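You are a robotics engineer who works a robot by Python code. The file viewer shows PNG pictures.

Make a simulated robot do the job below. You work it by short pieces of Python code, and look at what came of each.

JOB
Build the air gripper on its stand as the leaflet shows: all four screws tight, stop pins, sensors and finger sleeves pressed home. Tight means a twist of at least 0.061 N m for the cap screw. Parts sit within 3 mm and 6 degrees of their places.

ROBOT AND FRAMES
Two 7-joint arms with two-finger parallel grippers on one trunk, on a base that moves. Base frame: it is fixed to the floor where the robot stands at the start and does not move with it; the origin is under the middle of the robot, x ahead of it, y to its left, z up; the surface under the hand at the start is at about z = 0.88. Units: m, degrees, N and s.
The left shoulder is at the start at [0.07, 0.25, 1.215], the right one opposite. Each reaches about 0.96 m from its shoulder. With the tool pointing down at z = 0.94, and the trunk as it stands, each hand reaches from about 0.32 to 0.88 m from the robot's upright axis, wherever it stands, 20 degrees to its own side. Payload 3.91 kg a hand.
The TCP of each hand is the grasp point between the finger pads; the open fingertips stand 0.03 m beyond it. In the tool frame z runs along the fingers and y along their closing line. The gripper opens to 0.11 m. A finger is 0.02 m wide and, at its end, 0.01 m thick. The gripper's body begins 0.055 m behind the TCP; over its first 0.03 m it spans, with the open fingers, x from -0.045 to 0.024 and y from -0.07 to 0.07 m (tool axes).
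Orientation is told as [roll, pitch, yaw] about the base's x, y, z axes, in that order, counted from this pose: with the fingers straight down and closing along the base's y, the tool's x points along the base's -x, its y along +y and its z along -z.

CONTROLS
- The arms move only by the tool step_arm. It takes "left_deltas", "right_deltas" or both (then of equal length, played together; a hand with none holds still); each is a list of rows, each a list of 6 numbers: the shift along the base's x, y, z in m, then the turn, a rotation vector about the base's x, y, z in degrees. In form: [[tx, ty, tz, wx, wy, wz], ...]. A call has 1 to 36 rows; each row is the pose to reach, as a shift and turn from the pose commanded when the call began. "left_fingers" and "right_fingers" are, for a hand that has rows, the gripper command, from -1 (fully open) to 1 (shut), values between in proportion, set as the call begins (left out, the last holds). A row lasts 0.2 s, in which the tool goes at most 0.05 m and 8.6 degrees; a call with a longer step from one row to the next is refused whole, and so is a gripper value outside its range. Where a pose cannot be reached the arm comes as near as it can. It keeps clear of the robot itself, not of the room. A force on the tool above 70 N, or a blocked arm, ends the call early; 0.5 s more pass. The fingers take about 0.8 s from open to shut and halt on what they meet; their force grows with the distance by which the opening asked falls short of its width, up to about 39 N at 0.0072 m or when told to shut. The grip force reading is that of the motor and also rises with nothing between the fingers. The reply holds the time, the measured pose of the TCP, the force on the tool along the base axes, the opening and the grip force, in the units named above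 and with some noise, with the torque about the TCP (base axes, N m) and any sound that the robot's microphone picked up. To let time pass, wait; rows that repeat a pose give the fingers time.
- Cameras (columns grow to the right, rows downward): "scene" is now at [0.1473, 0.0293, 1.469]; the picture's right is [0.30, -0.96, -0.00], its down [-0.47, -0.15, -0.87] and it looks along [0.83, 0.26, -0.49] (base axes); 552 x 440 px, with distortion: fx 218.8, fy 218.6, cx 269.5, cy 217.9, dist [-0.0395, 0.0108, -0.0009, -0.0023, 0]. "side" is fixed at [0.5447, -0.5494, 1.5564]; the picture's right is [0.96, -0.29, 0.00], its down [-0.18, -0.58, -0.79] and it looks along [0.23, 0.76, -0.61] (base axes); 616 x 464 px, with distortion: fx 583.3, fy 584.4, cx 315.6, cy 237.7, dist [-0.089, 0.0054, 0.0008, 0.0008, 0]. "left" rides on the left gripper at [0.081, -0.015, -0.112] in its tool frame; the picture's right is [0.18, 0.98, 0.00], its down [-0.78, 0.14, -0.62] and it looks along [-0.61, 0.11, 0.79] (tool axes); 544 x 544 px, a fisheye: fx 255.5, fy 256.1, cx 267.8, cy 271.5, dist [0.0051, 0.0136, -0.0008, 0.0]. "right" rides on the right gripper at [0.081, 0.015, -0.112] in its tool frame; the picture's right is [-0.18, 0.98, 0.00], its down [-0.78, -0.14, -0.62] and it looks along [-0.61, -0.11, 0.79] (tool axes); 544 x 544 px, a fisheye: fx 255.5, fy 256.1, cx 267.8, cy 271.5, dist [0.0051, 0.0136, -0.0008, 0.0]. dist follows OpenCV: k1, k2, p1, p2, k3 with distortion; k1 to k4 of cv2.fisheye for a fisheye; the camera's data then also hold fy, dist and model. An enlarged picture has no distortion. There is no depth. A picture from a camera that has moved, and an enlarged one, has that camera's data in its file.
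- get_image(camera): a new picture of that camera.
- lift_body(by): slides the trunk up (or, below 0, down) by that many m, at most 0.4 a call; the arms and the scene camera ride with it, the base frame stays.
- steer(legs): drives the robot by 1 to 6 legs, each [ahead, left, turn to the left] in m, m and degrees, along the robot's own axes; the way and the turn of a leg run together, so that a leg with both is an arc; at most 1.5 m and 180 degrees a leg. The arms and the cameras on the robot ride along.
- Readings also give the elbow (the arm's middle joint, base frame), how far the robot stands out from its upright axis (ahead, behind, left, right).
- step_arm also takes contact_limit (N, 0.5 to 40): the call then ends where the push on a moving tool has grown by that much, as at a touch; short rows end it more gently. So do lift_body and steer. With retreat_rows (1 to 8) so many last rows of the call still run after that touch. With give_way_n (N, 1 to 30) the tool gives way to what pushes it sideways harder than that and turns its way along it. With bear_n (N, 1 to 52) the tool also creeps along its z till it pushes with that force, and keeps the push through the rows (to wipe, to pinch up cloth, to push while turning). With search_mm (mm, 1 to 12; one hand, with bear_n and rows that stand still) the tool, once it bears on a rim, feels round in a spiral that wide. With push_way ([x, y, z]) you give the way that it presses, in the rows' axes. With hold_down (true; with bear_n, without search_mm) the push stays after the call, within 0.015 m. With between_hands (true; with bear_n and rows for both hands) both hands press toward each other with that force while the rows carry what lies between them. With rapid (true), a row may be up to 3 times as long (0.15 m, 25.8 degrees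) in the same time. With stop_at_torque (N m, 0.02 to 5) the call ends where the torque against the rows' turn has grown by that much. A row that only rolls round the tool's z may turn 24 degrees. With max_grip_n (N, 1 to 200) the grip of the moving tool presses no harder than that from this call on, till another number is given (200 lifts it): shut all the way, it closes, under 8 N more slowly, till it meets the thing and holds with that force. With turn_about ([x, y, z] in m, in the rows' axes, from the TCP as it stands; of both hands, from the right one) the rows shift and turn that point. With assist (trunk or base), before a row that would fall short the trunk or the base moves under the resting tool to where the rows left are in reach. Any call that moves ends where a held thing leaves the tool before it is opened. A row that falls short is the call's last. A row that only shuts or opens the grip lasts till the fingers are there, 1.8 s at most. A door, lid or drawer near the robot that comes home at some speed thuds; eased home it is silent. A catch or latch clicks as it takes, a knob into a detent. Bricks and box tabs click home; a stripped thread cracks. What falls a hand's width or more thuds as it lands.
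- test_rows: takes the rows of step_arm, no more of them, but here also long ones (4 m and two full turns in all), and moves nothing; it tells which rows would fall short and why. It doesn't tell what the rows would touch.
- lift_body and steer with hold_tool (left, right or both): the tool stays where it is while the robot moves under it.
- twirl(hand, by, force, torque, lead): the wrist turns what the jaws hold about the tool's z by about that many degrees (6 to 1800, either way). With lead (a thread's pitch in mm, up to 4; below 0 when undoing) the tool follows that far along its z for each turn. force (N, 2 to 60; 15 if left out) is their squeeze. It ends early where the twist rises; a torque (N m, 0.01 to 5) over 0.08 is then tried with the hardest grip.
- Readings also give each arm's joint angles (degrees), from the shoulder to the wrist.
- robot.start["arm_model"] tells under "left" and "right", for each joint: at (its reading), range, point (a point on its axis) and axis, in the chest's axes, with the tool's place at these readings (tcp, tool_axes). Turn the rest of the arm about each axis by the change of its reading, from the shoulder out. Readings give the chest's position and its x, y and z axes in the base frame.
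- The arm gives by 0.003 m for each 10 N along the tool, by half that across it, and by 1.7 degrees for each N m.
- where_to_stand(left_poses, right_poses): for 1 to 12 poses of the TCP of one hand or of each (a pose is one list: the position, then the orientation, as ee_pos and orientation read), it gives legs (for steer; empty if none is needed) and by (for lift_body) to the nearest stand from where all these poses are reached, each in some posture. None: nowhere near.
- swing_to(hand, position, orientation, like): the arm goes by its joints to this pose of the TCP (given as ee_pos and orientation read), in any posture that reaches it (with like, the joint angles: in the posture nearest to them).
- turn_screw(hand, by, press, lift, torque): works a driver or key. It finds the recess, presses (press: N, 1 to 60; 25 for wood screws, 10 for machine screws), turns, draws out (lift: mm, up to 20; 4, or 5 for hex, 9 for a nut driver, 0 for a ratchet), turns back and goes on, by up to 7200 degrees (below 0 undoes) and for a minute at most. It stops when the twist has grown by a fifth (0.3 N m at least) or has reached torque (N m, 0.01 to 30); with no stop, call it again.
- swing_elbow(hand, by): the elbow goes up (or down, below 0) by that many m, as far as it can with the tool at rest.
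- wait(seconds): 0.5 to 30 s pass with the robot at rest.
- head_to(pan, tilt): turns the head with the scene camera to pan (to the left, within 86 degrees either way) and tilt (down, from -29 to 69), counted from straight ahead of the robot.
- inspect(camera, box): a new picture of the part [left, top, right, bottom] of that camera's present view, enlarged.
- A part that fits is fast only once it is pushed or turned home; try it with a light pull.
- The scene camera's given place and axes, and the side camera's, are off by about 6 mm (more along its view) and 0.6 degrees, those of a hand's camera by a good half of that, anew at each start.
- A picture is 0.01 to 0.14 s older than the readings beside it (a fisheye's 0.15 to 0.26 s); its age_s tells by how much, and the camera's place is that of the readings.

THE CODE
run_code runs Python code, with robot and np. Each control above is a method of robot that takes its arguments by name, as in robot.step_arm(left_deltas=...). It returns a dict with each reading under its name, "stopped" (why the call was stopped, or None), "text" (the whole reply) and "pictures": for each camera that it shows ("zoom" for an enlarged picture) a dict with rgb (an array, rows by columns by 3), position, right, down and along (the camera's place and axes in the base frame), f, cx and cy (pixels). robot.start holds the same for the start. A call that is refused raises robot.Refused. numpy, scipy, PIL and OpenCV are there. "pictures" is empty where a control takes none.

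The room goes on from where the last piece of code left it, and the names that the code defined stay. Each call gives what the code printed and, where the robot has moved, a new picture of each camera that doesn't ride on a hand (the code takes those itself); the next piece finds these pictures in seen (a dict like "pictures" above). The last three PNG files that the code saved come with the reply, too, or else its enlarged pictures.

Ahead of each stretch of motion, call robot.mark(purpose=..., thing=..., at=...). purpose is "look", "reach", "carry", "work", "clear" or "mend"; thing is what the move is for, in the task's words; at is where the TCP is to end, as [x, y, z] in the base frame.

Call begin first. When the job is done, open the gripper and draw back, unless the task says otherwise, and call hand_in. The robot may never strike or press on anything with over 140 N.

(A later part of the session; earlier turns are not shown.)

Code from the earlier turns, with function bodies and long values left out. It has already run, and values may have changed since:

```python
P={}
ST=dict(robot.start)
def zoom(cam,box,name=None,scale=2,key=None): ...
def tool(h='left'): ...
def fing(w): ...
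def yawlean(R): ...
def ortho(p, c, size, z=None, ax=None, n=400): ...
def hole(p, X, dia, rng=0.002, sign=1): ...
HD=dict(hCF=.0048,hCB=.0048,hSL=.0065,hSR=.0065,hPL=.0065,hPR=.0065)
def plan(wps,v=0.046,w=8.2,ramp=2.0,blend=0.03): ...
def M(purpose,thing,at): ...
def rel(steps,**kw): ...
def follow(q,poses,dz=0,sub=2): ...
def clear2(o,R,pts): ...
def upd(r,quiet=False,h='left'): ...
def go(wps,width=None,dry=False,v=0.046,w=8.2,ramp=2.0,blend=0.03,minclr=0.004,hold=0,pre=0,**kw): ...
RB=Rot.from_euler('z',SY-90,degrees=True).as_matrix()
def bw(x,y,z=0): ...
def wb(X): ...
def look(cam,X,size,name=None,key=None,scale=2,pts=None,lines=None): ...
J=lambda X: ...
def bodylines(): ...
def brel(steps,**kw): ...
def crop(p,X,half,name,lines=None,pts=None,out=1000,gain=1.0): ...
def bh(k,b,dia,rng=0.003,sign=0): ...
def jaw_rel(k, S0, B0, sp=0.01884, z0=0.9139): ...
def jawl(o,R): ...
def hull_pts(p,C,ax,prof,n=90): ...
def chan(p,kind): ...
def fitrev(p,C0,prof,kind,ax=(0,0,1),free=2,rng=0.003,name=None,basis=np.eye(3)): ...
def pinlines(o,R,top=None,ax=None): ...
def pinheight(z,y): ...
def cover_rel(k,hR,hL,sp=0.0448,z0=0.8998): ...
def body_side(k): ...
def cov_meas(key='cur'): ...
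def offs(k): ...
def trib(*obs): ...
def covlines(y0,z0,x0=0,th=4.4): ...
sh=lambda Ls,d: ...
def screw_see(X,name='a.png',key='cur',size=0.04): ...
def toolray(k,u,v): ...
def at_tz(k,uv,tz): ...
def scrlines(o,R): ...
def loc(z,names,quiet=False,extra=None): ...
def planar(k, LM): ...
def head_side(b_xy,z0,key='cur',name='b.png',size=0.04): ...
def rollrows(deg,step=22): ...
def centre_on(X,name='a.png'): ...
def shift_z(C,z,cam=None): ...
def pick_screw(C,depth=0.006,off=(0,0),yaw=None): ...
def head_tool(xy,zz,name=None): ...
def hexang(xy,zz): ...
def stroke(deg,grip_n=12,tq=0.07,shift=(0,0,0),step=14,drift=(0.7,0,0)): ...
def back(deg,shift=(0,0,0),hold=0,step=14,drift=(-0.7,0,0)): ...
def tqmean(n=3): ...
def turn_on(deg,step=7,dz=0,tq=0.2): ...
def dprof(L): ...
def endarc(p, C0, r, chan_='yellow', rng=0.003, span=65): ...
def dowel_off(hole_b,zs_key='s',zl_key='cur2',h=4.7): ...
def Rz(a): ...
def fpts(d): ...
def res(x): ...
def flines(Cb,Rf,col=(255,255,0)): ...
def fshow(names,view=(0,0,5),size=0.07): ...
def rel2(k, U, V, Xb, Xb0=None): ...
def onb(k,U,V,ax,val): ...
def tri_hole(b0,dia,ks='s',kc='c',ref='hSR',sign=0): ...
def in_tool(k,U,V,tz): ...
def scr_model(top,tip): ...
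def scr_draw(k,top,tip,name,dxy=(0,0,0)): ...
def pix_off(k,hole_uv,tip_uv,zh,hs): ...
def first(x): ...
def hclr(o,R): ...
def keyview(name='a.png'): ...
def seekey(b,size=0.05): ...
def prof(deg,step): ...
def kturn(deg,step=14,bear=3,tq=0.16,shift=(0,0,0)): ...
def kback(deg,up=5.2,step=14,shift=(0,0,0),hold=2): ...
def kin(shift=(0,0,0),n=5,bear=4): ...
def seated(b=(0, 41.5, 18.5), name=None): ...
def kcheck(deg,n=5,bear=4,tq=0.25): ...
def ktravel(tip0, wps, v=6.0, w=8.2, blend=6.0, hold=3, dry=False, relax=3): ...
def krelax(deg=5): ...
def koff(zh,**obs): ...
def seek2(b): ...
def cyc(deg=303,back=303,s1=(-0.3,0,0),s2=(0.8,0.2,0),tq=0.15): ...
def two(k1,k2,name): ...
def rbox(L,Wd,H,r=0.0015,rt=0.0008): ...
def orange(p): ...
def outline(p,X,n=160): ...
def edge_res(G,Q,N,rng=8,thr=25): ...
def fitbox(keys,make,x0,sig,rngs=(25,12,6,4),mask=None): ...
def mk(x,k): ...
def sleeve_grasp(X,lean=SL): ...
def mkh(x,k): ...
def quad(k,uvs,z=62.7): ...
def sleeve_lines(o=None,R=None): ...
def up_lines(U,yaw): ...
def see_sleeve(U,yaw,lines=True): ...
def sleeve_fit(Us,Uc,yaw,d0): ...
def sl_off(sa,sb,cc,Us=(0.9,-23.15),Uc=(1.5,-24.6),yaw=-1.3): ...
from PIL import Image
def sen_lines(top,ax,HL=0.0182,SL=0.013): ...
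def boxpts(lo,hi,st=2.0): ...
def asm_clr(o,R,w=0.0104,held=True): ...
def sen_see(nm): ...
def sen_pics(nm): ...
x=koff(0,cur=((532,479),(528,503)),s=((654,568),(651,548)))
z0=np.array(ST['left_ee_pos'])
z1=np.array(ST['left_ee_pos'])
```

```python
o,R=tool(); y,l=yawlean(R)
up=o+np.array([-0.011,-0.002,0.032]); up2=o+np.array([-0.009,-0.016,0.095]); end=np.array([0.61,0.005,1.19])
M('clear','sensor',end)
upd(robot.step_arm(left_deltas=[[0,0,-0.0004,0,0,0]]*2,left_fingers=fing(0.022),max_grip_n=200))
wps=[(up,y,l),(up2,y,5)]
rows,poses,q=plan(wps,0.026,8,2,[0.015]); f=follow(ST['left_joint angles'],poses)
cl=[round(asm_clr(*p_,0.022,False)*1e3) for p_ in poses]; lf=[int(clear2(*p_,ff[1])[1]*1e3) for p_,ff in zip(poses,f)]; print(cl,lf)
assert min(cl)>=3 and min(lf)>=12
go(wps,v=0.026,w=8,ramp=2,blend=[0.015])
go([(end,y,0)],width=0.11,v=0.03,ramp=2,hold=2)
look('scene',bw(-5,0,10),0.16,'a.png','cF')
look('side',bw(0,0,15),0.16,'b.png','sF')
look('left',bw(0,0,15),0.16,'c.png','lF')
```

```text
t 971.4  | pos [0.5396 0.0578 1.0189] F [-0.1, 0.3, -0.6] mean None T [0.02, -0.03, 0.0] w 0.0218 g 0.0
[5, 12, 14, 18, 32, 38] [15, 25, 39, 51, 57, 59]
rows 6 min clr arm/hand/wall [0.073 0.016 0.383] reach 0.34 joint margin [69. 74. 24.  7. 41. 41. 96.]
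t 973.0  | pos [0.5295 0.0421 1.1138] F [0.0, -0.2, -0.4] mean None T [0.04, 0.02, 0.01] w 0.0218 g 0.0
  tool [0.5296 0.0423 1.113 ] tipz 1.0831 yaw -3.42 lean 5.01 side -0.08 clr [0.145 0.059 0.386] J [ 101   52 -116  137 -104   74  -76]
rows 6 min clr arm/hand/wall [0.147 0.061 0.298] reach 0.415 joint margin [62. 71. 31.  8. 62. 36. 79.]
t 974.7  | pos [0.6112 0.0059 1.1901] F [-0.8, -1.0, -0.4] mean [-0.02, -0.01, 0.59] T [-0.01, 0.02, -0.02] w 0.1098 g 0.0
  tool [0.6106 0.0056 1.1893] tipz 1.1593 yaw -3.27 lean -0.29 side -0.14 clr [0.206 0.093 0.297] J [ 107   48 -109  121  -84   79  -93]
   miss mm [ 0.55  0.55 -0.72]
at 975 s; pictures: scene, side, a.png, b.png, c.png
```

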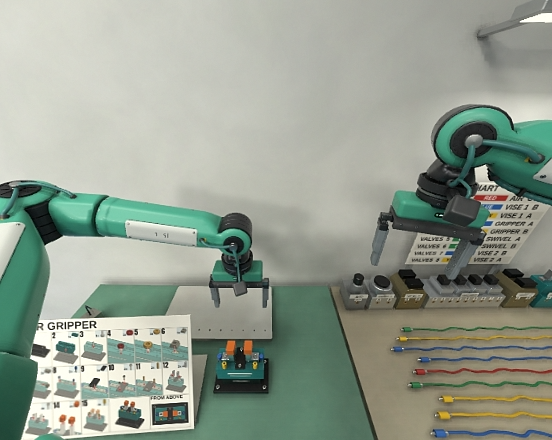

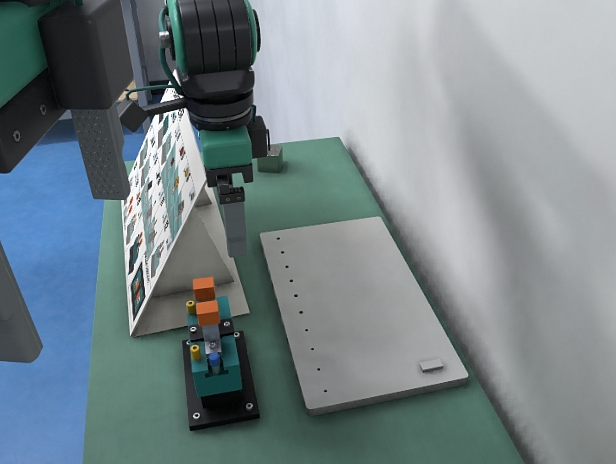

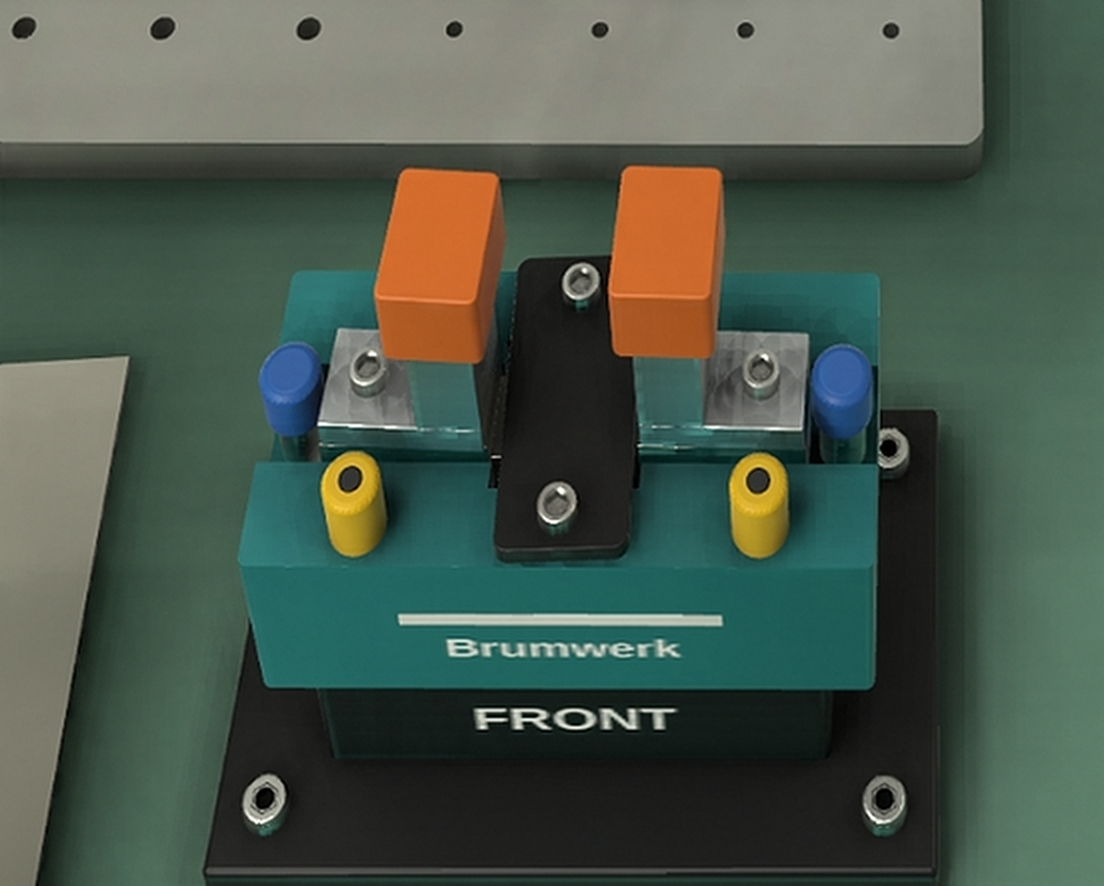

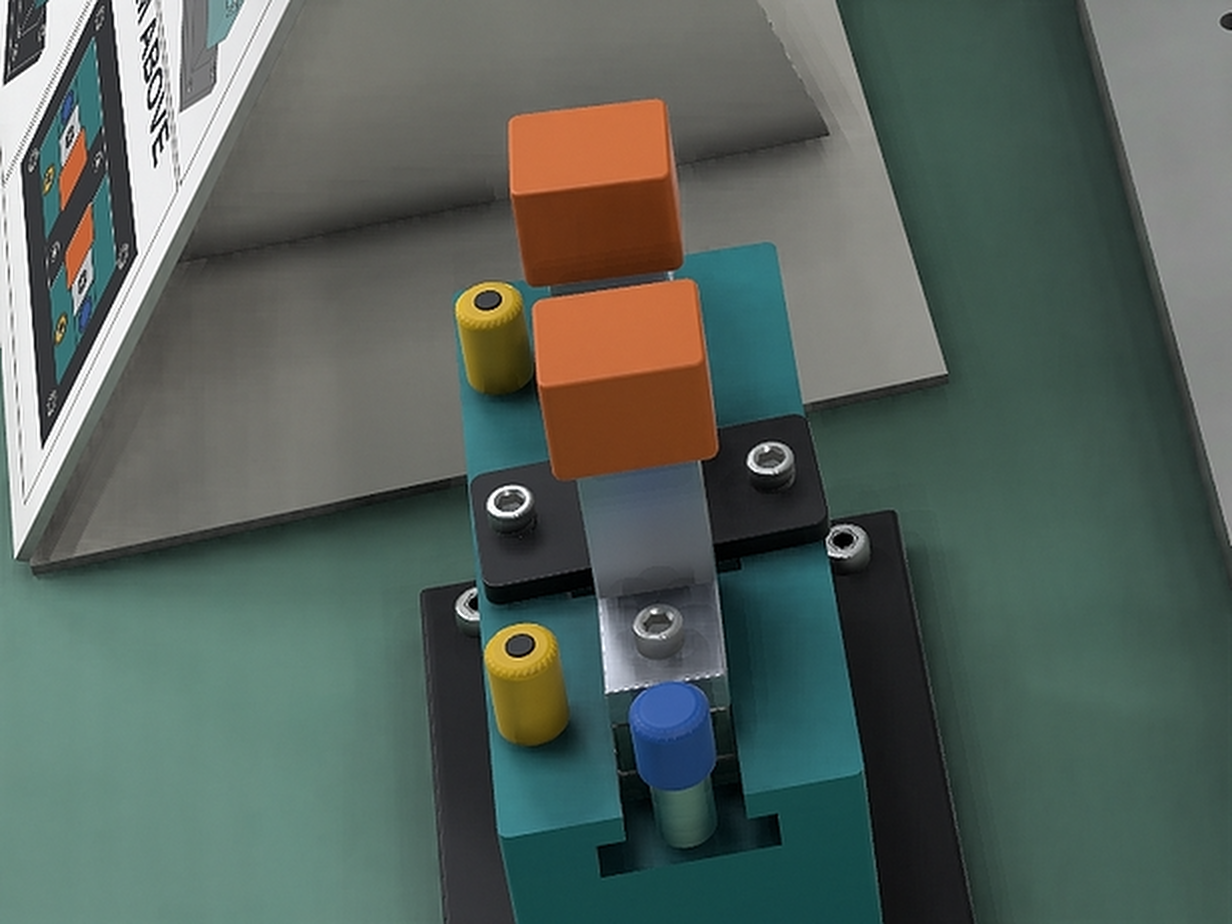

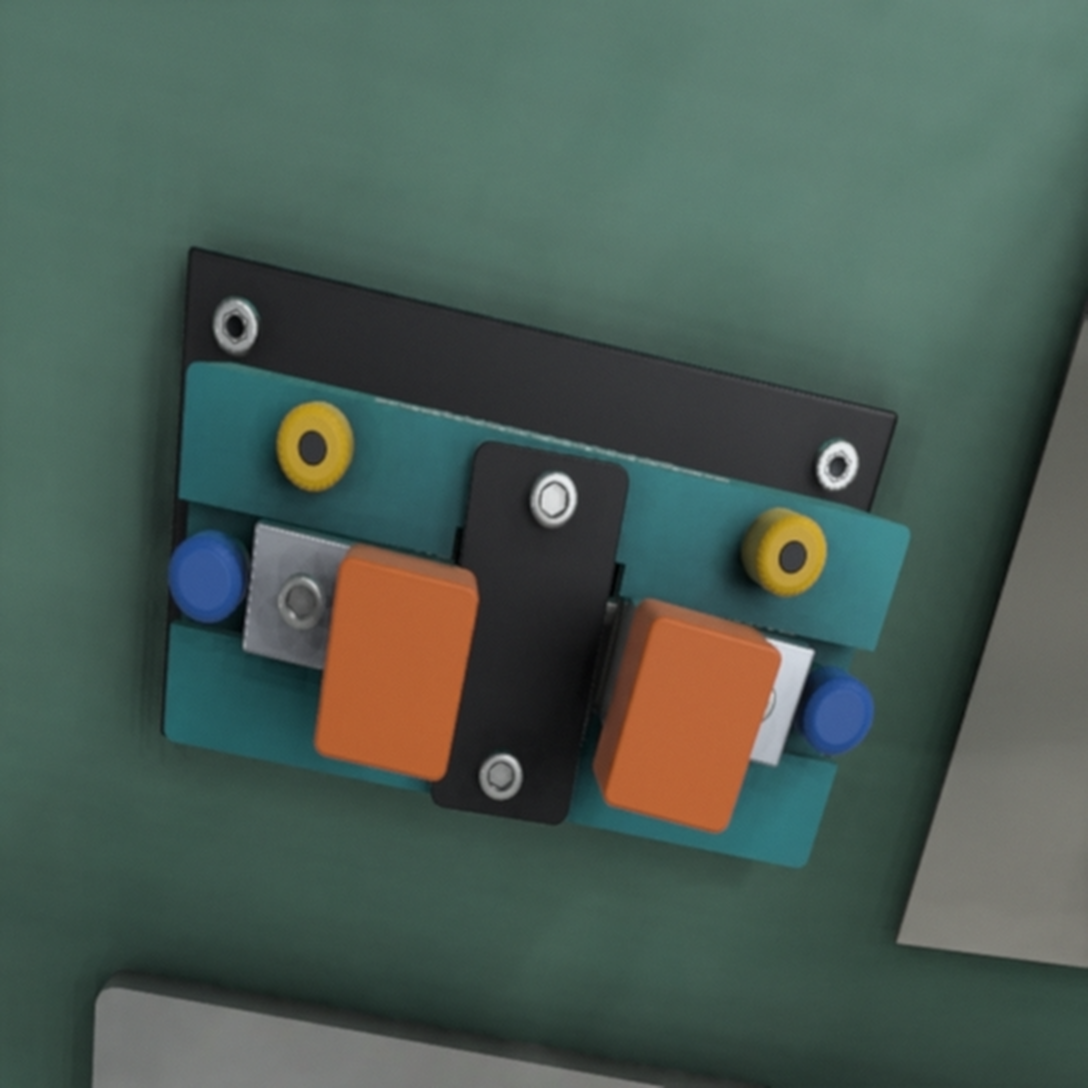

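```python
look('left',bw(0,0,15),0.15,None,'lF')
def tri3(b0,dia,sign):
    obs=[]
    for cam,off in (('left',None),('scene',(0.7,-1.1,0)),('side',(0,-0.2,0))):
        z=look(cam,bw(*b0),0.06,None,'t'); X,d,s=hole(z,bw(*b0),dia,0.003,sign=sign)
        obs.append((cam,(wb(X)-np.array(off or (0,0,0)))[:2].round(1).tolist(),round(d*1e3,1),round(s,1)))
    return obs
for nm,b0,dia,sg in (('senL',(-22.4,41.9,18.3),0.005,1),('senR',(-22.4,-41.9,18.3),0.005,1),('sF',(-22.4,0,9.8),HD['sF'],0),('sB',(22.6,0,9.8),HD['sB'],0),('sL',(0,41,17.6),HD['sL'],0),('sR',(0,-41,17.6),HD['sR'],0)):
    print(nm,b0,tri3(b0,dia,sg))
zoom('scene',[20,312,200,440],'a.png',2)
zoom('side',[400,345,465,390],'b.png',1)
im,XX,g=ortho(P['lF'],bw(0,0,12.7),0.15,ax=[-RB[:,1],-RB[:,0]],n=1000); Image.fromarray(im.astype('uint8')).save('c.png')
```

```text
senL (-22.4, 41.9, 18.3) [('left', [-22.2, 41.1], np.float64(5.0), np.float64(15.3)), ('scene', [-22.3, 42.1], np.float64(5.1), np.float64(15.5)), ('side', [-22.3, 42.3], np.float64(5.2), np.float64(16.8))]
senR (-22.4, -41.9, 18.3) [('left', [-22.3, -42.7], np.float64(4.9), np.float64(14.9)), ('scene', [-22.5, -41.9], np.float64(5.1), np.float64(15.5)), ('side', [-22.4, -41.7], np.float64(5.1), np.float64(17.1))]
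sF (-22.4, 0, 9.8) [('left', [-22.3, -0.8], np.float64(5.5), np.float64(12.1)), ('scene', [-23.6, 0.1], np.float64(5.8), np.float64(8.5)), ('side', [-22.3, 0.3], np.float64(5.5), np.float64(14.4))]
sB (22.6, 0, 9.8) [('left', [22.7, -0.8], np.float64(5.5), np.float64(9.1)), ('scene', [21.4, 0.1], np.float64(5.8), np.float64(8.4)), ('side', [22.7, 0.2], np.float64(5.5), np.float64(10.9))]
sL (0, 41, 17.6) [('left', [1.1, 43.0], np.float64(5.0), np.float64(3.7)), ('scene', [0.5, 42.5], np.float64(5.6), np.float64(8.6)), ('side', [0.6, 42.3], np.float64(3.1), np.float64(4.4))]
sR (0, -41, 17.6) [('left', [-0.8, -41.9], np.float64(5.8), np.float64(6.1)), ('scene', [0.2, -41.3], np.float64(5.5), np.float64(7.4)), ('side', [-0.6, -42.0], np.float64(5.6), np.float64(8.2))]
at 975 s; pictures: a.png, b.png, c.png
```

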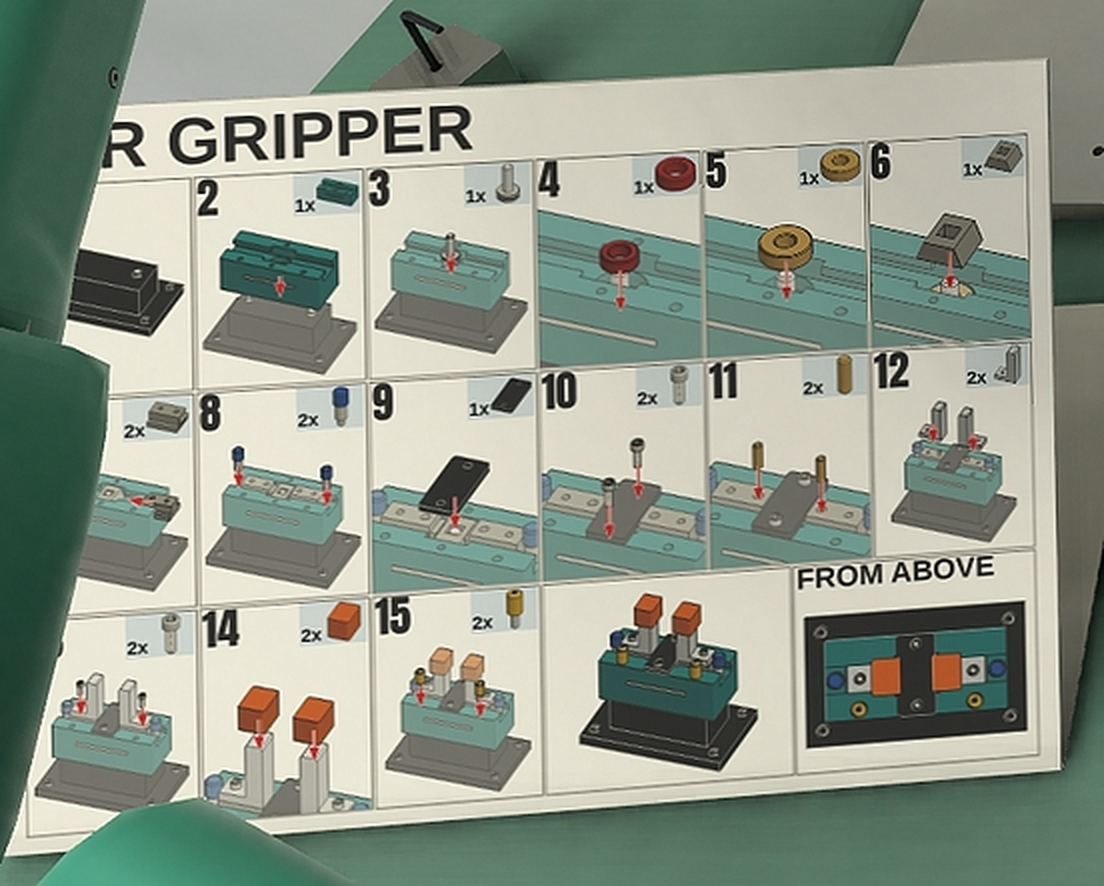

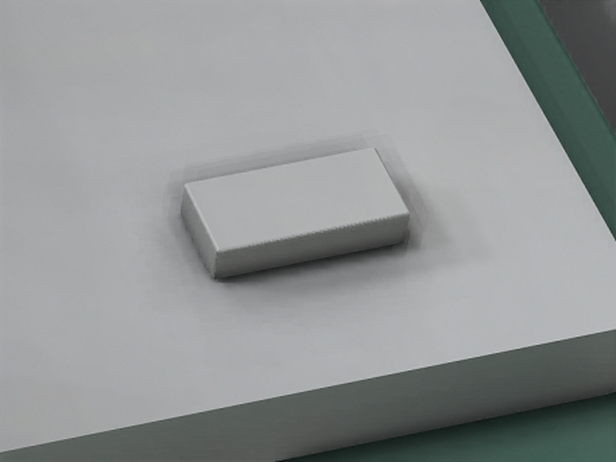

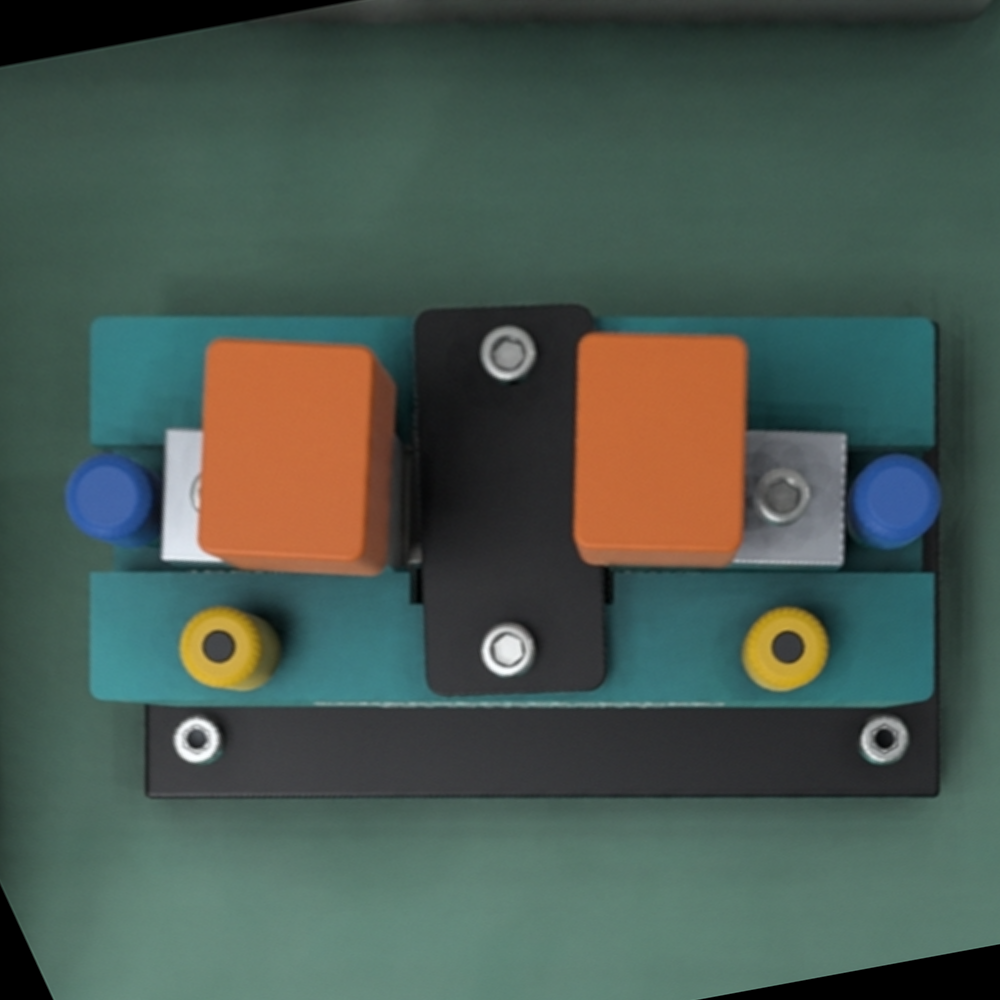

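Request:
hand_in()

```text
Handed in.
```

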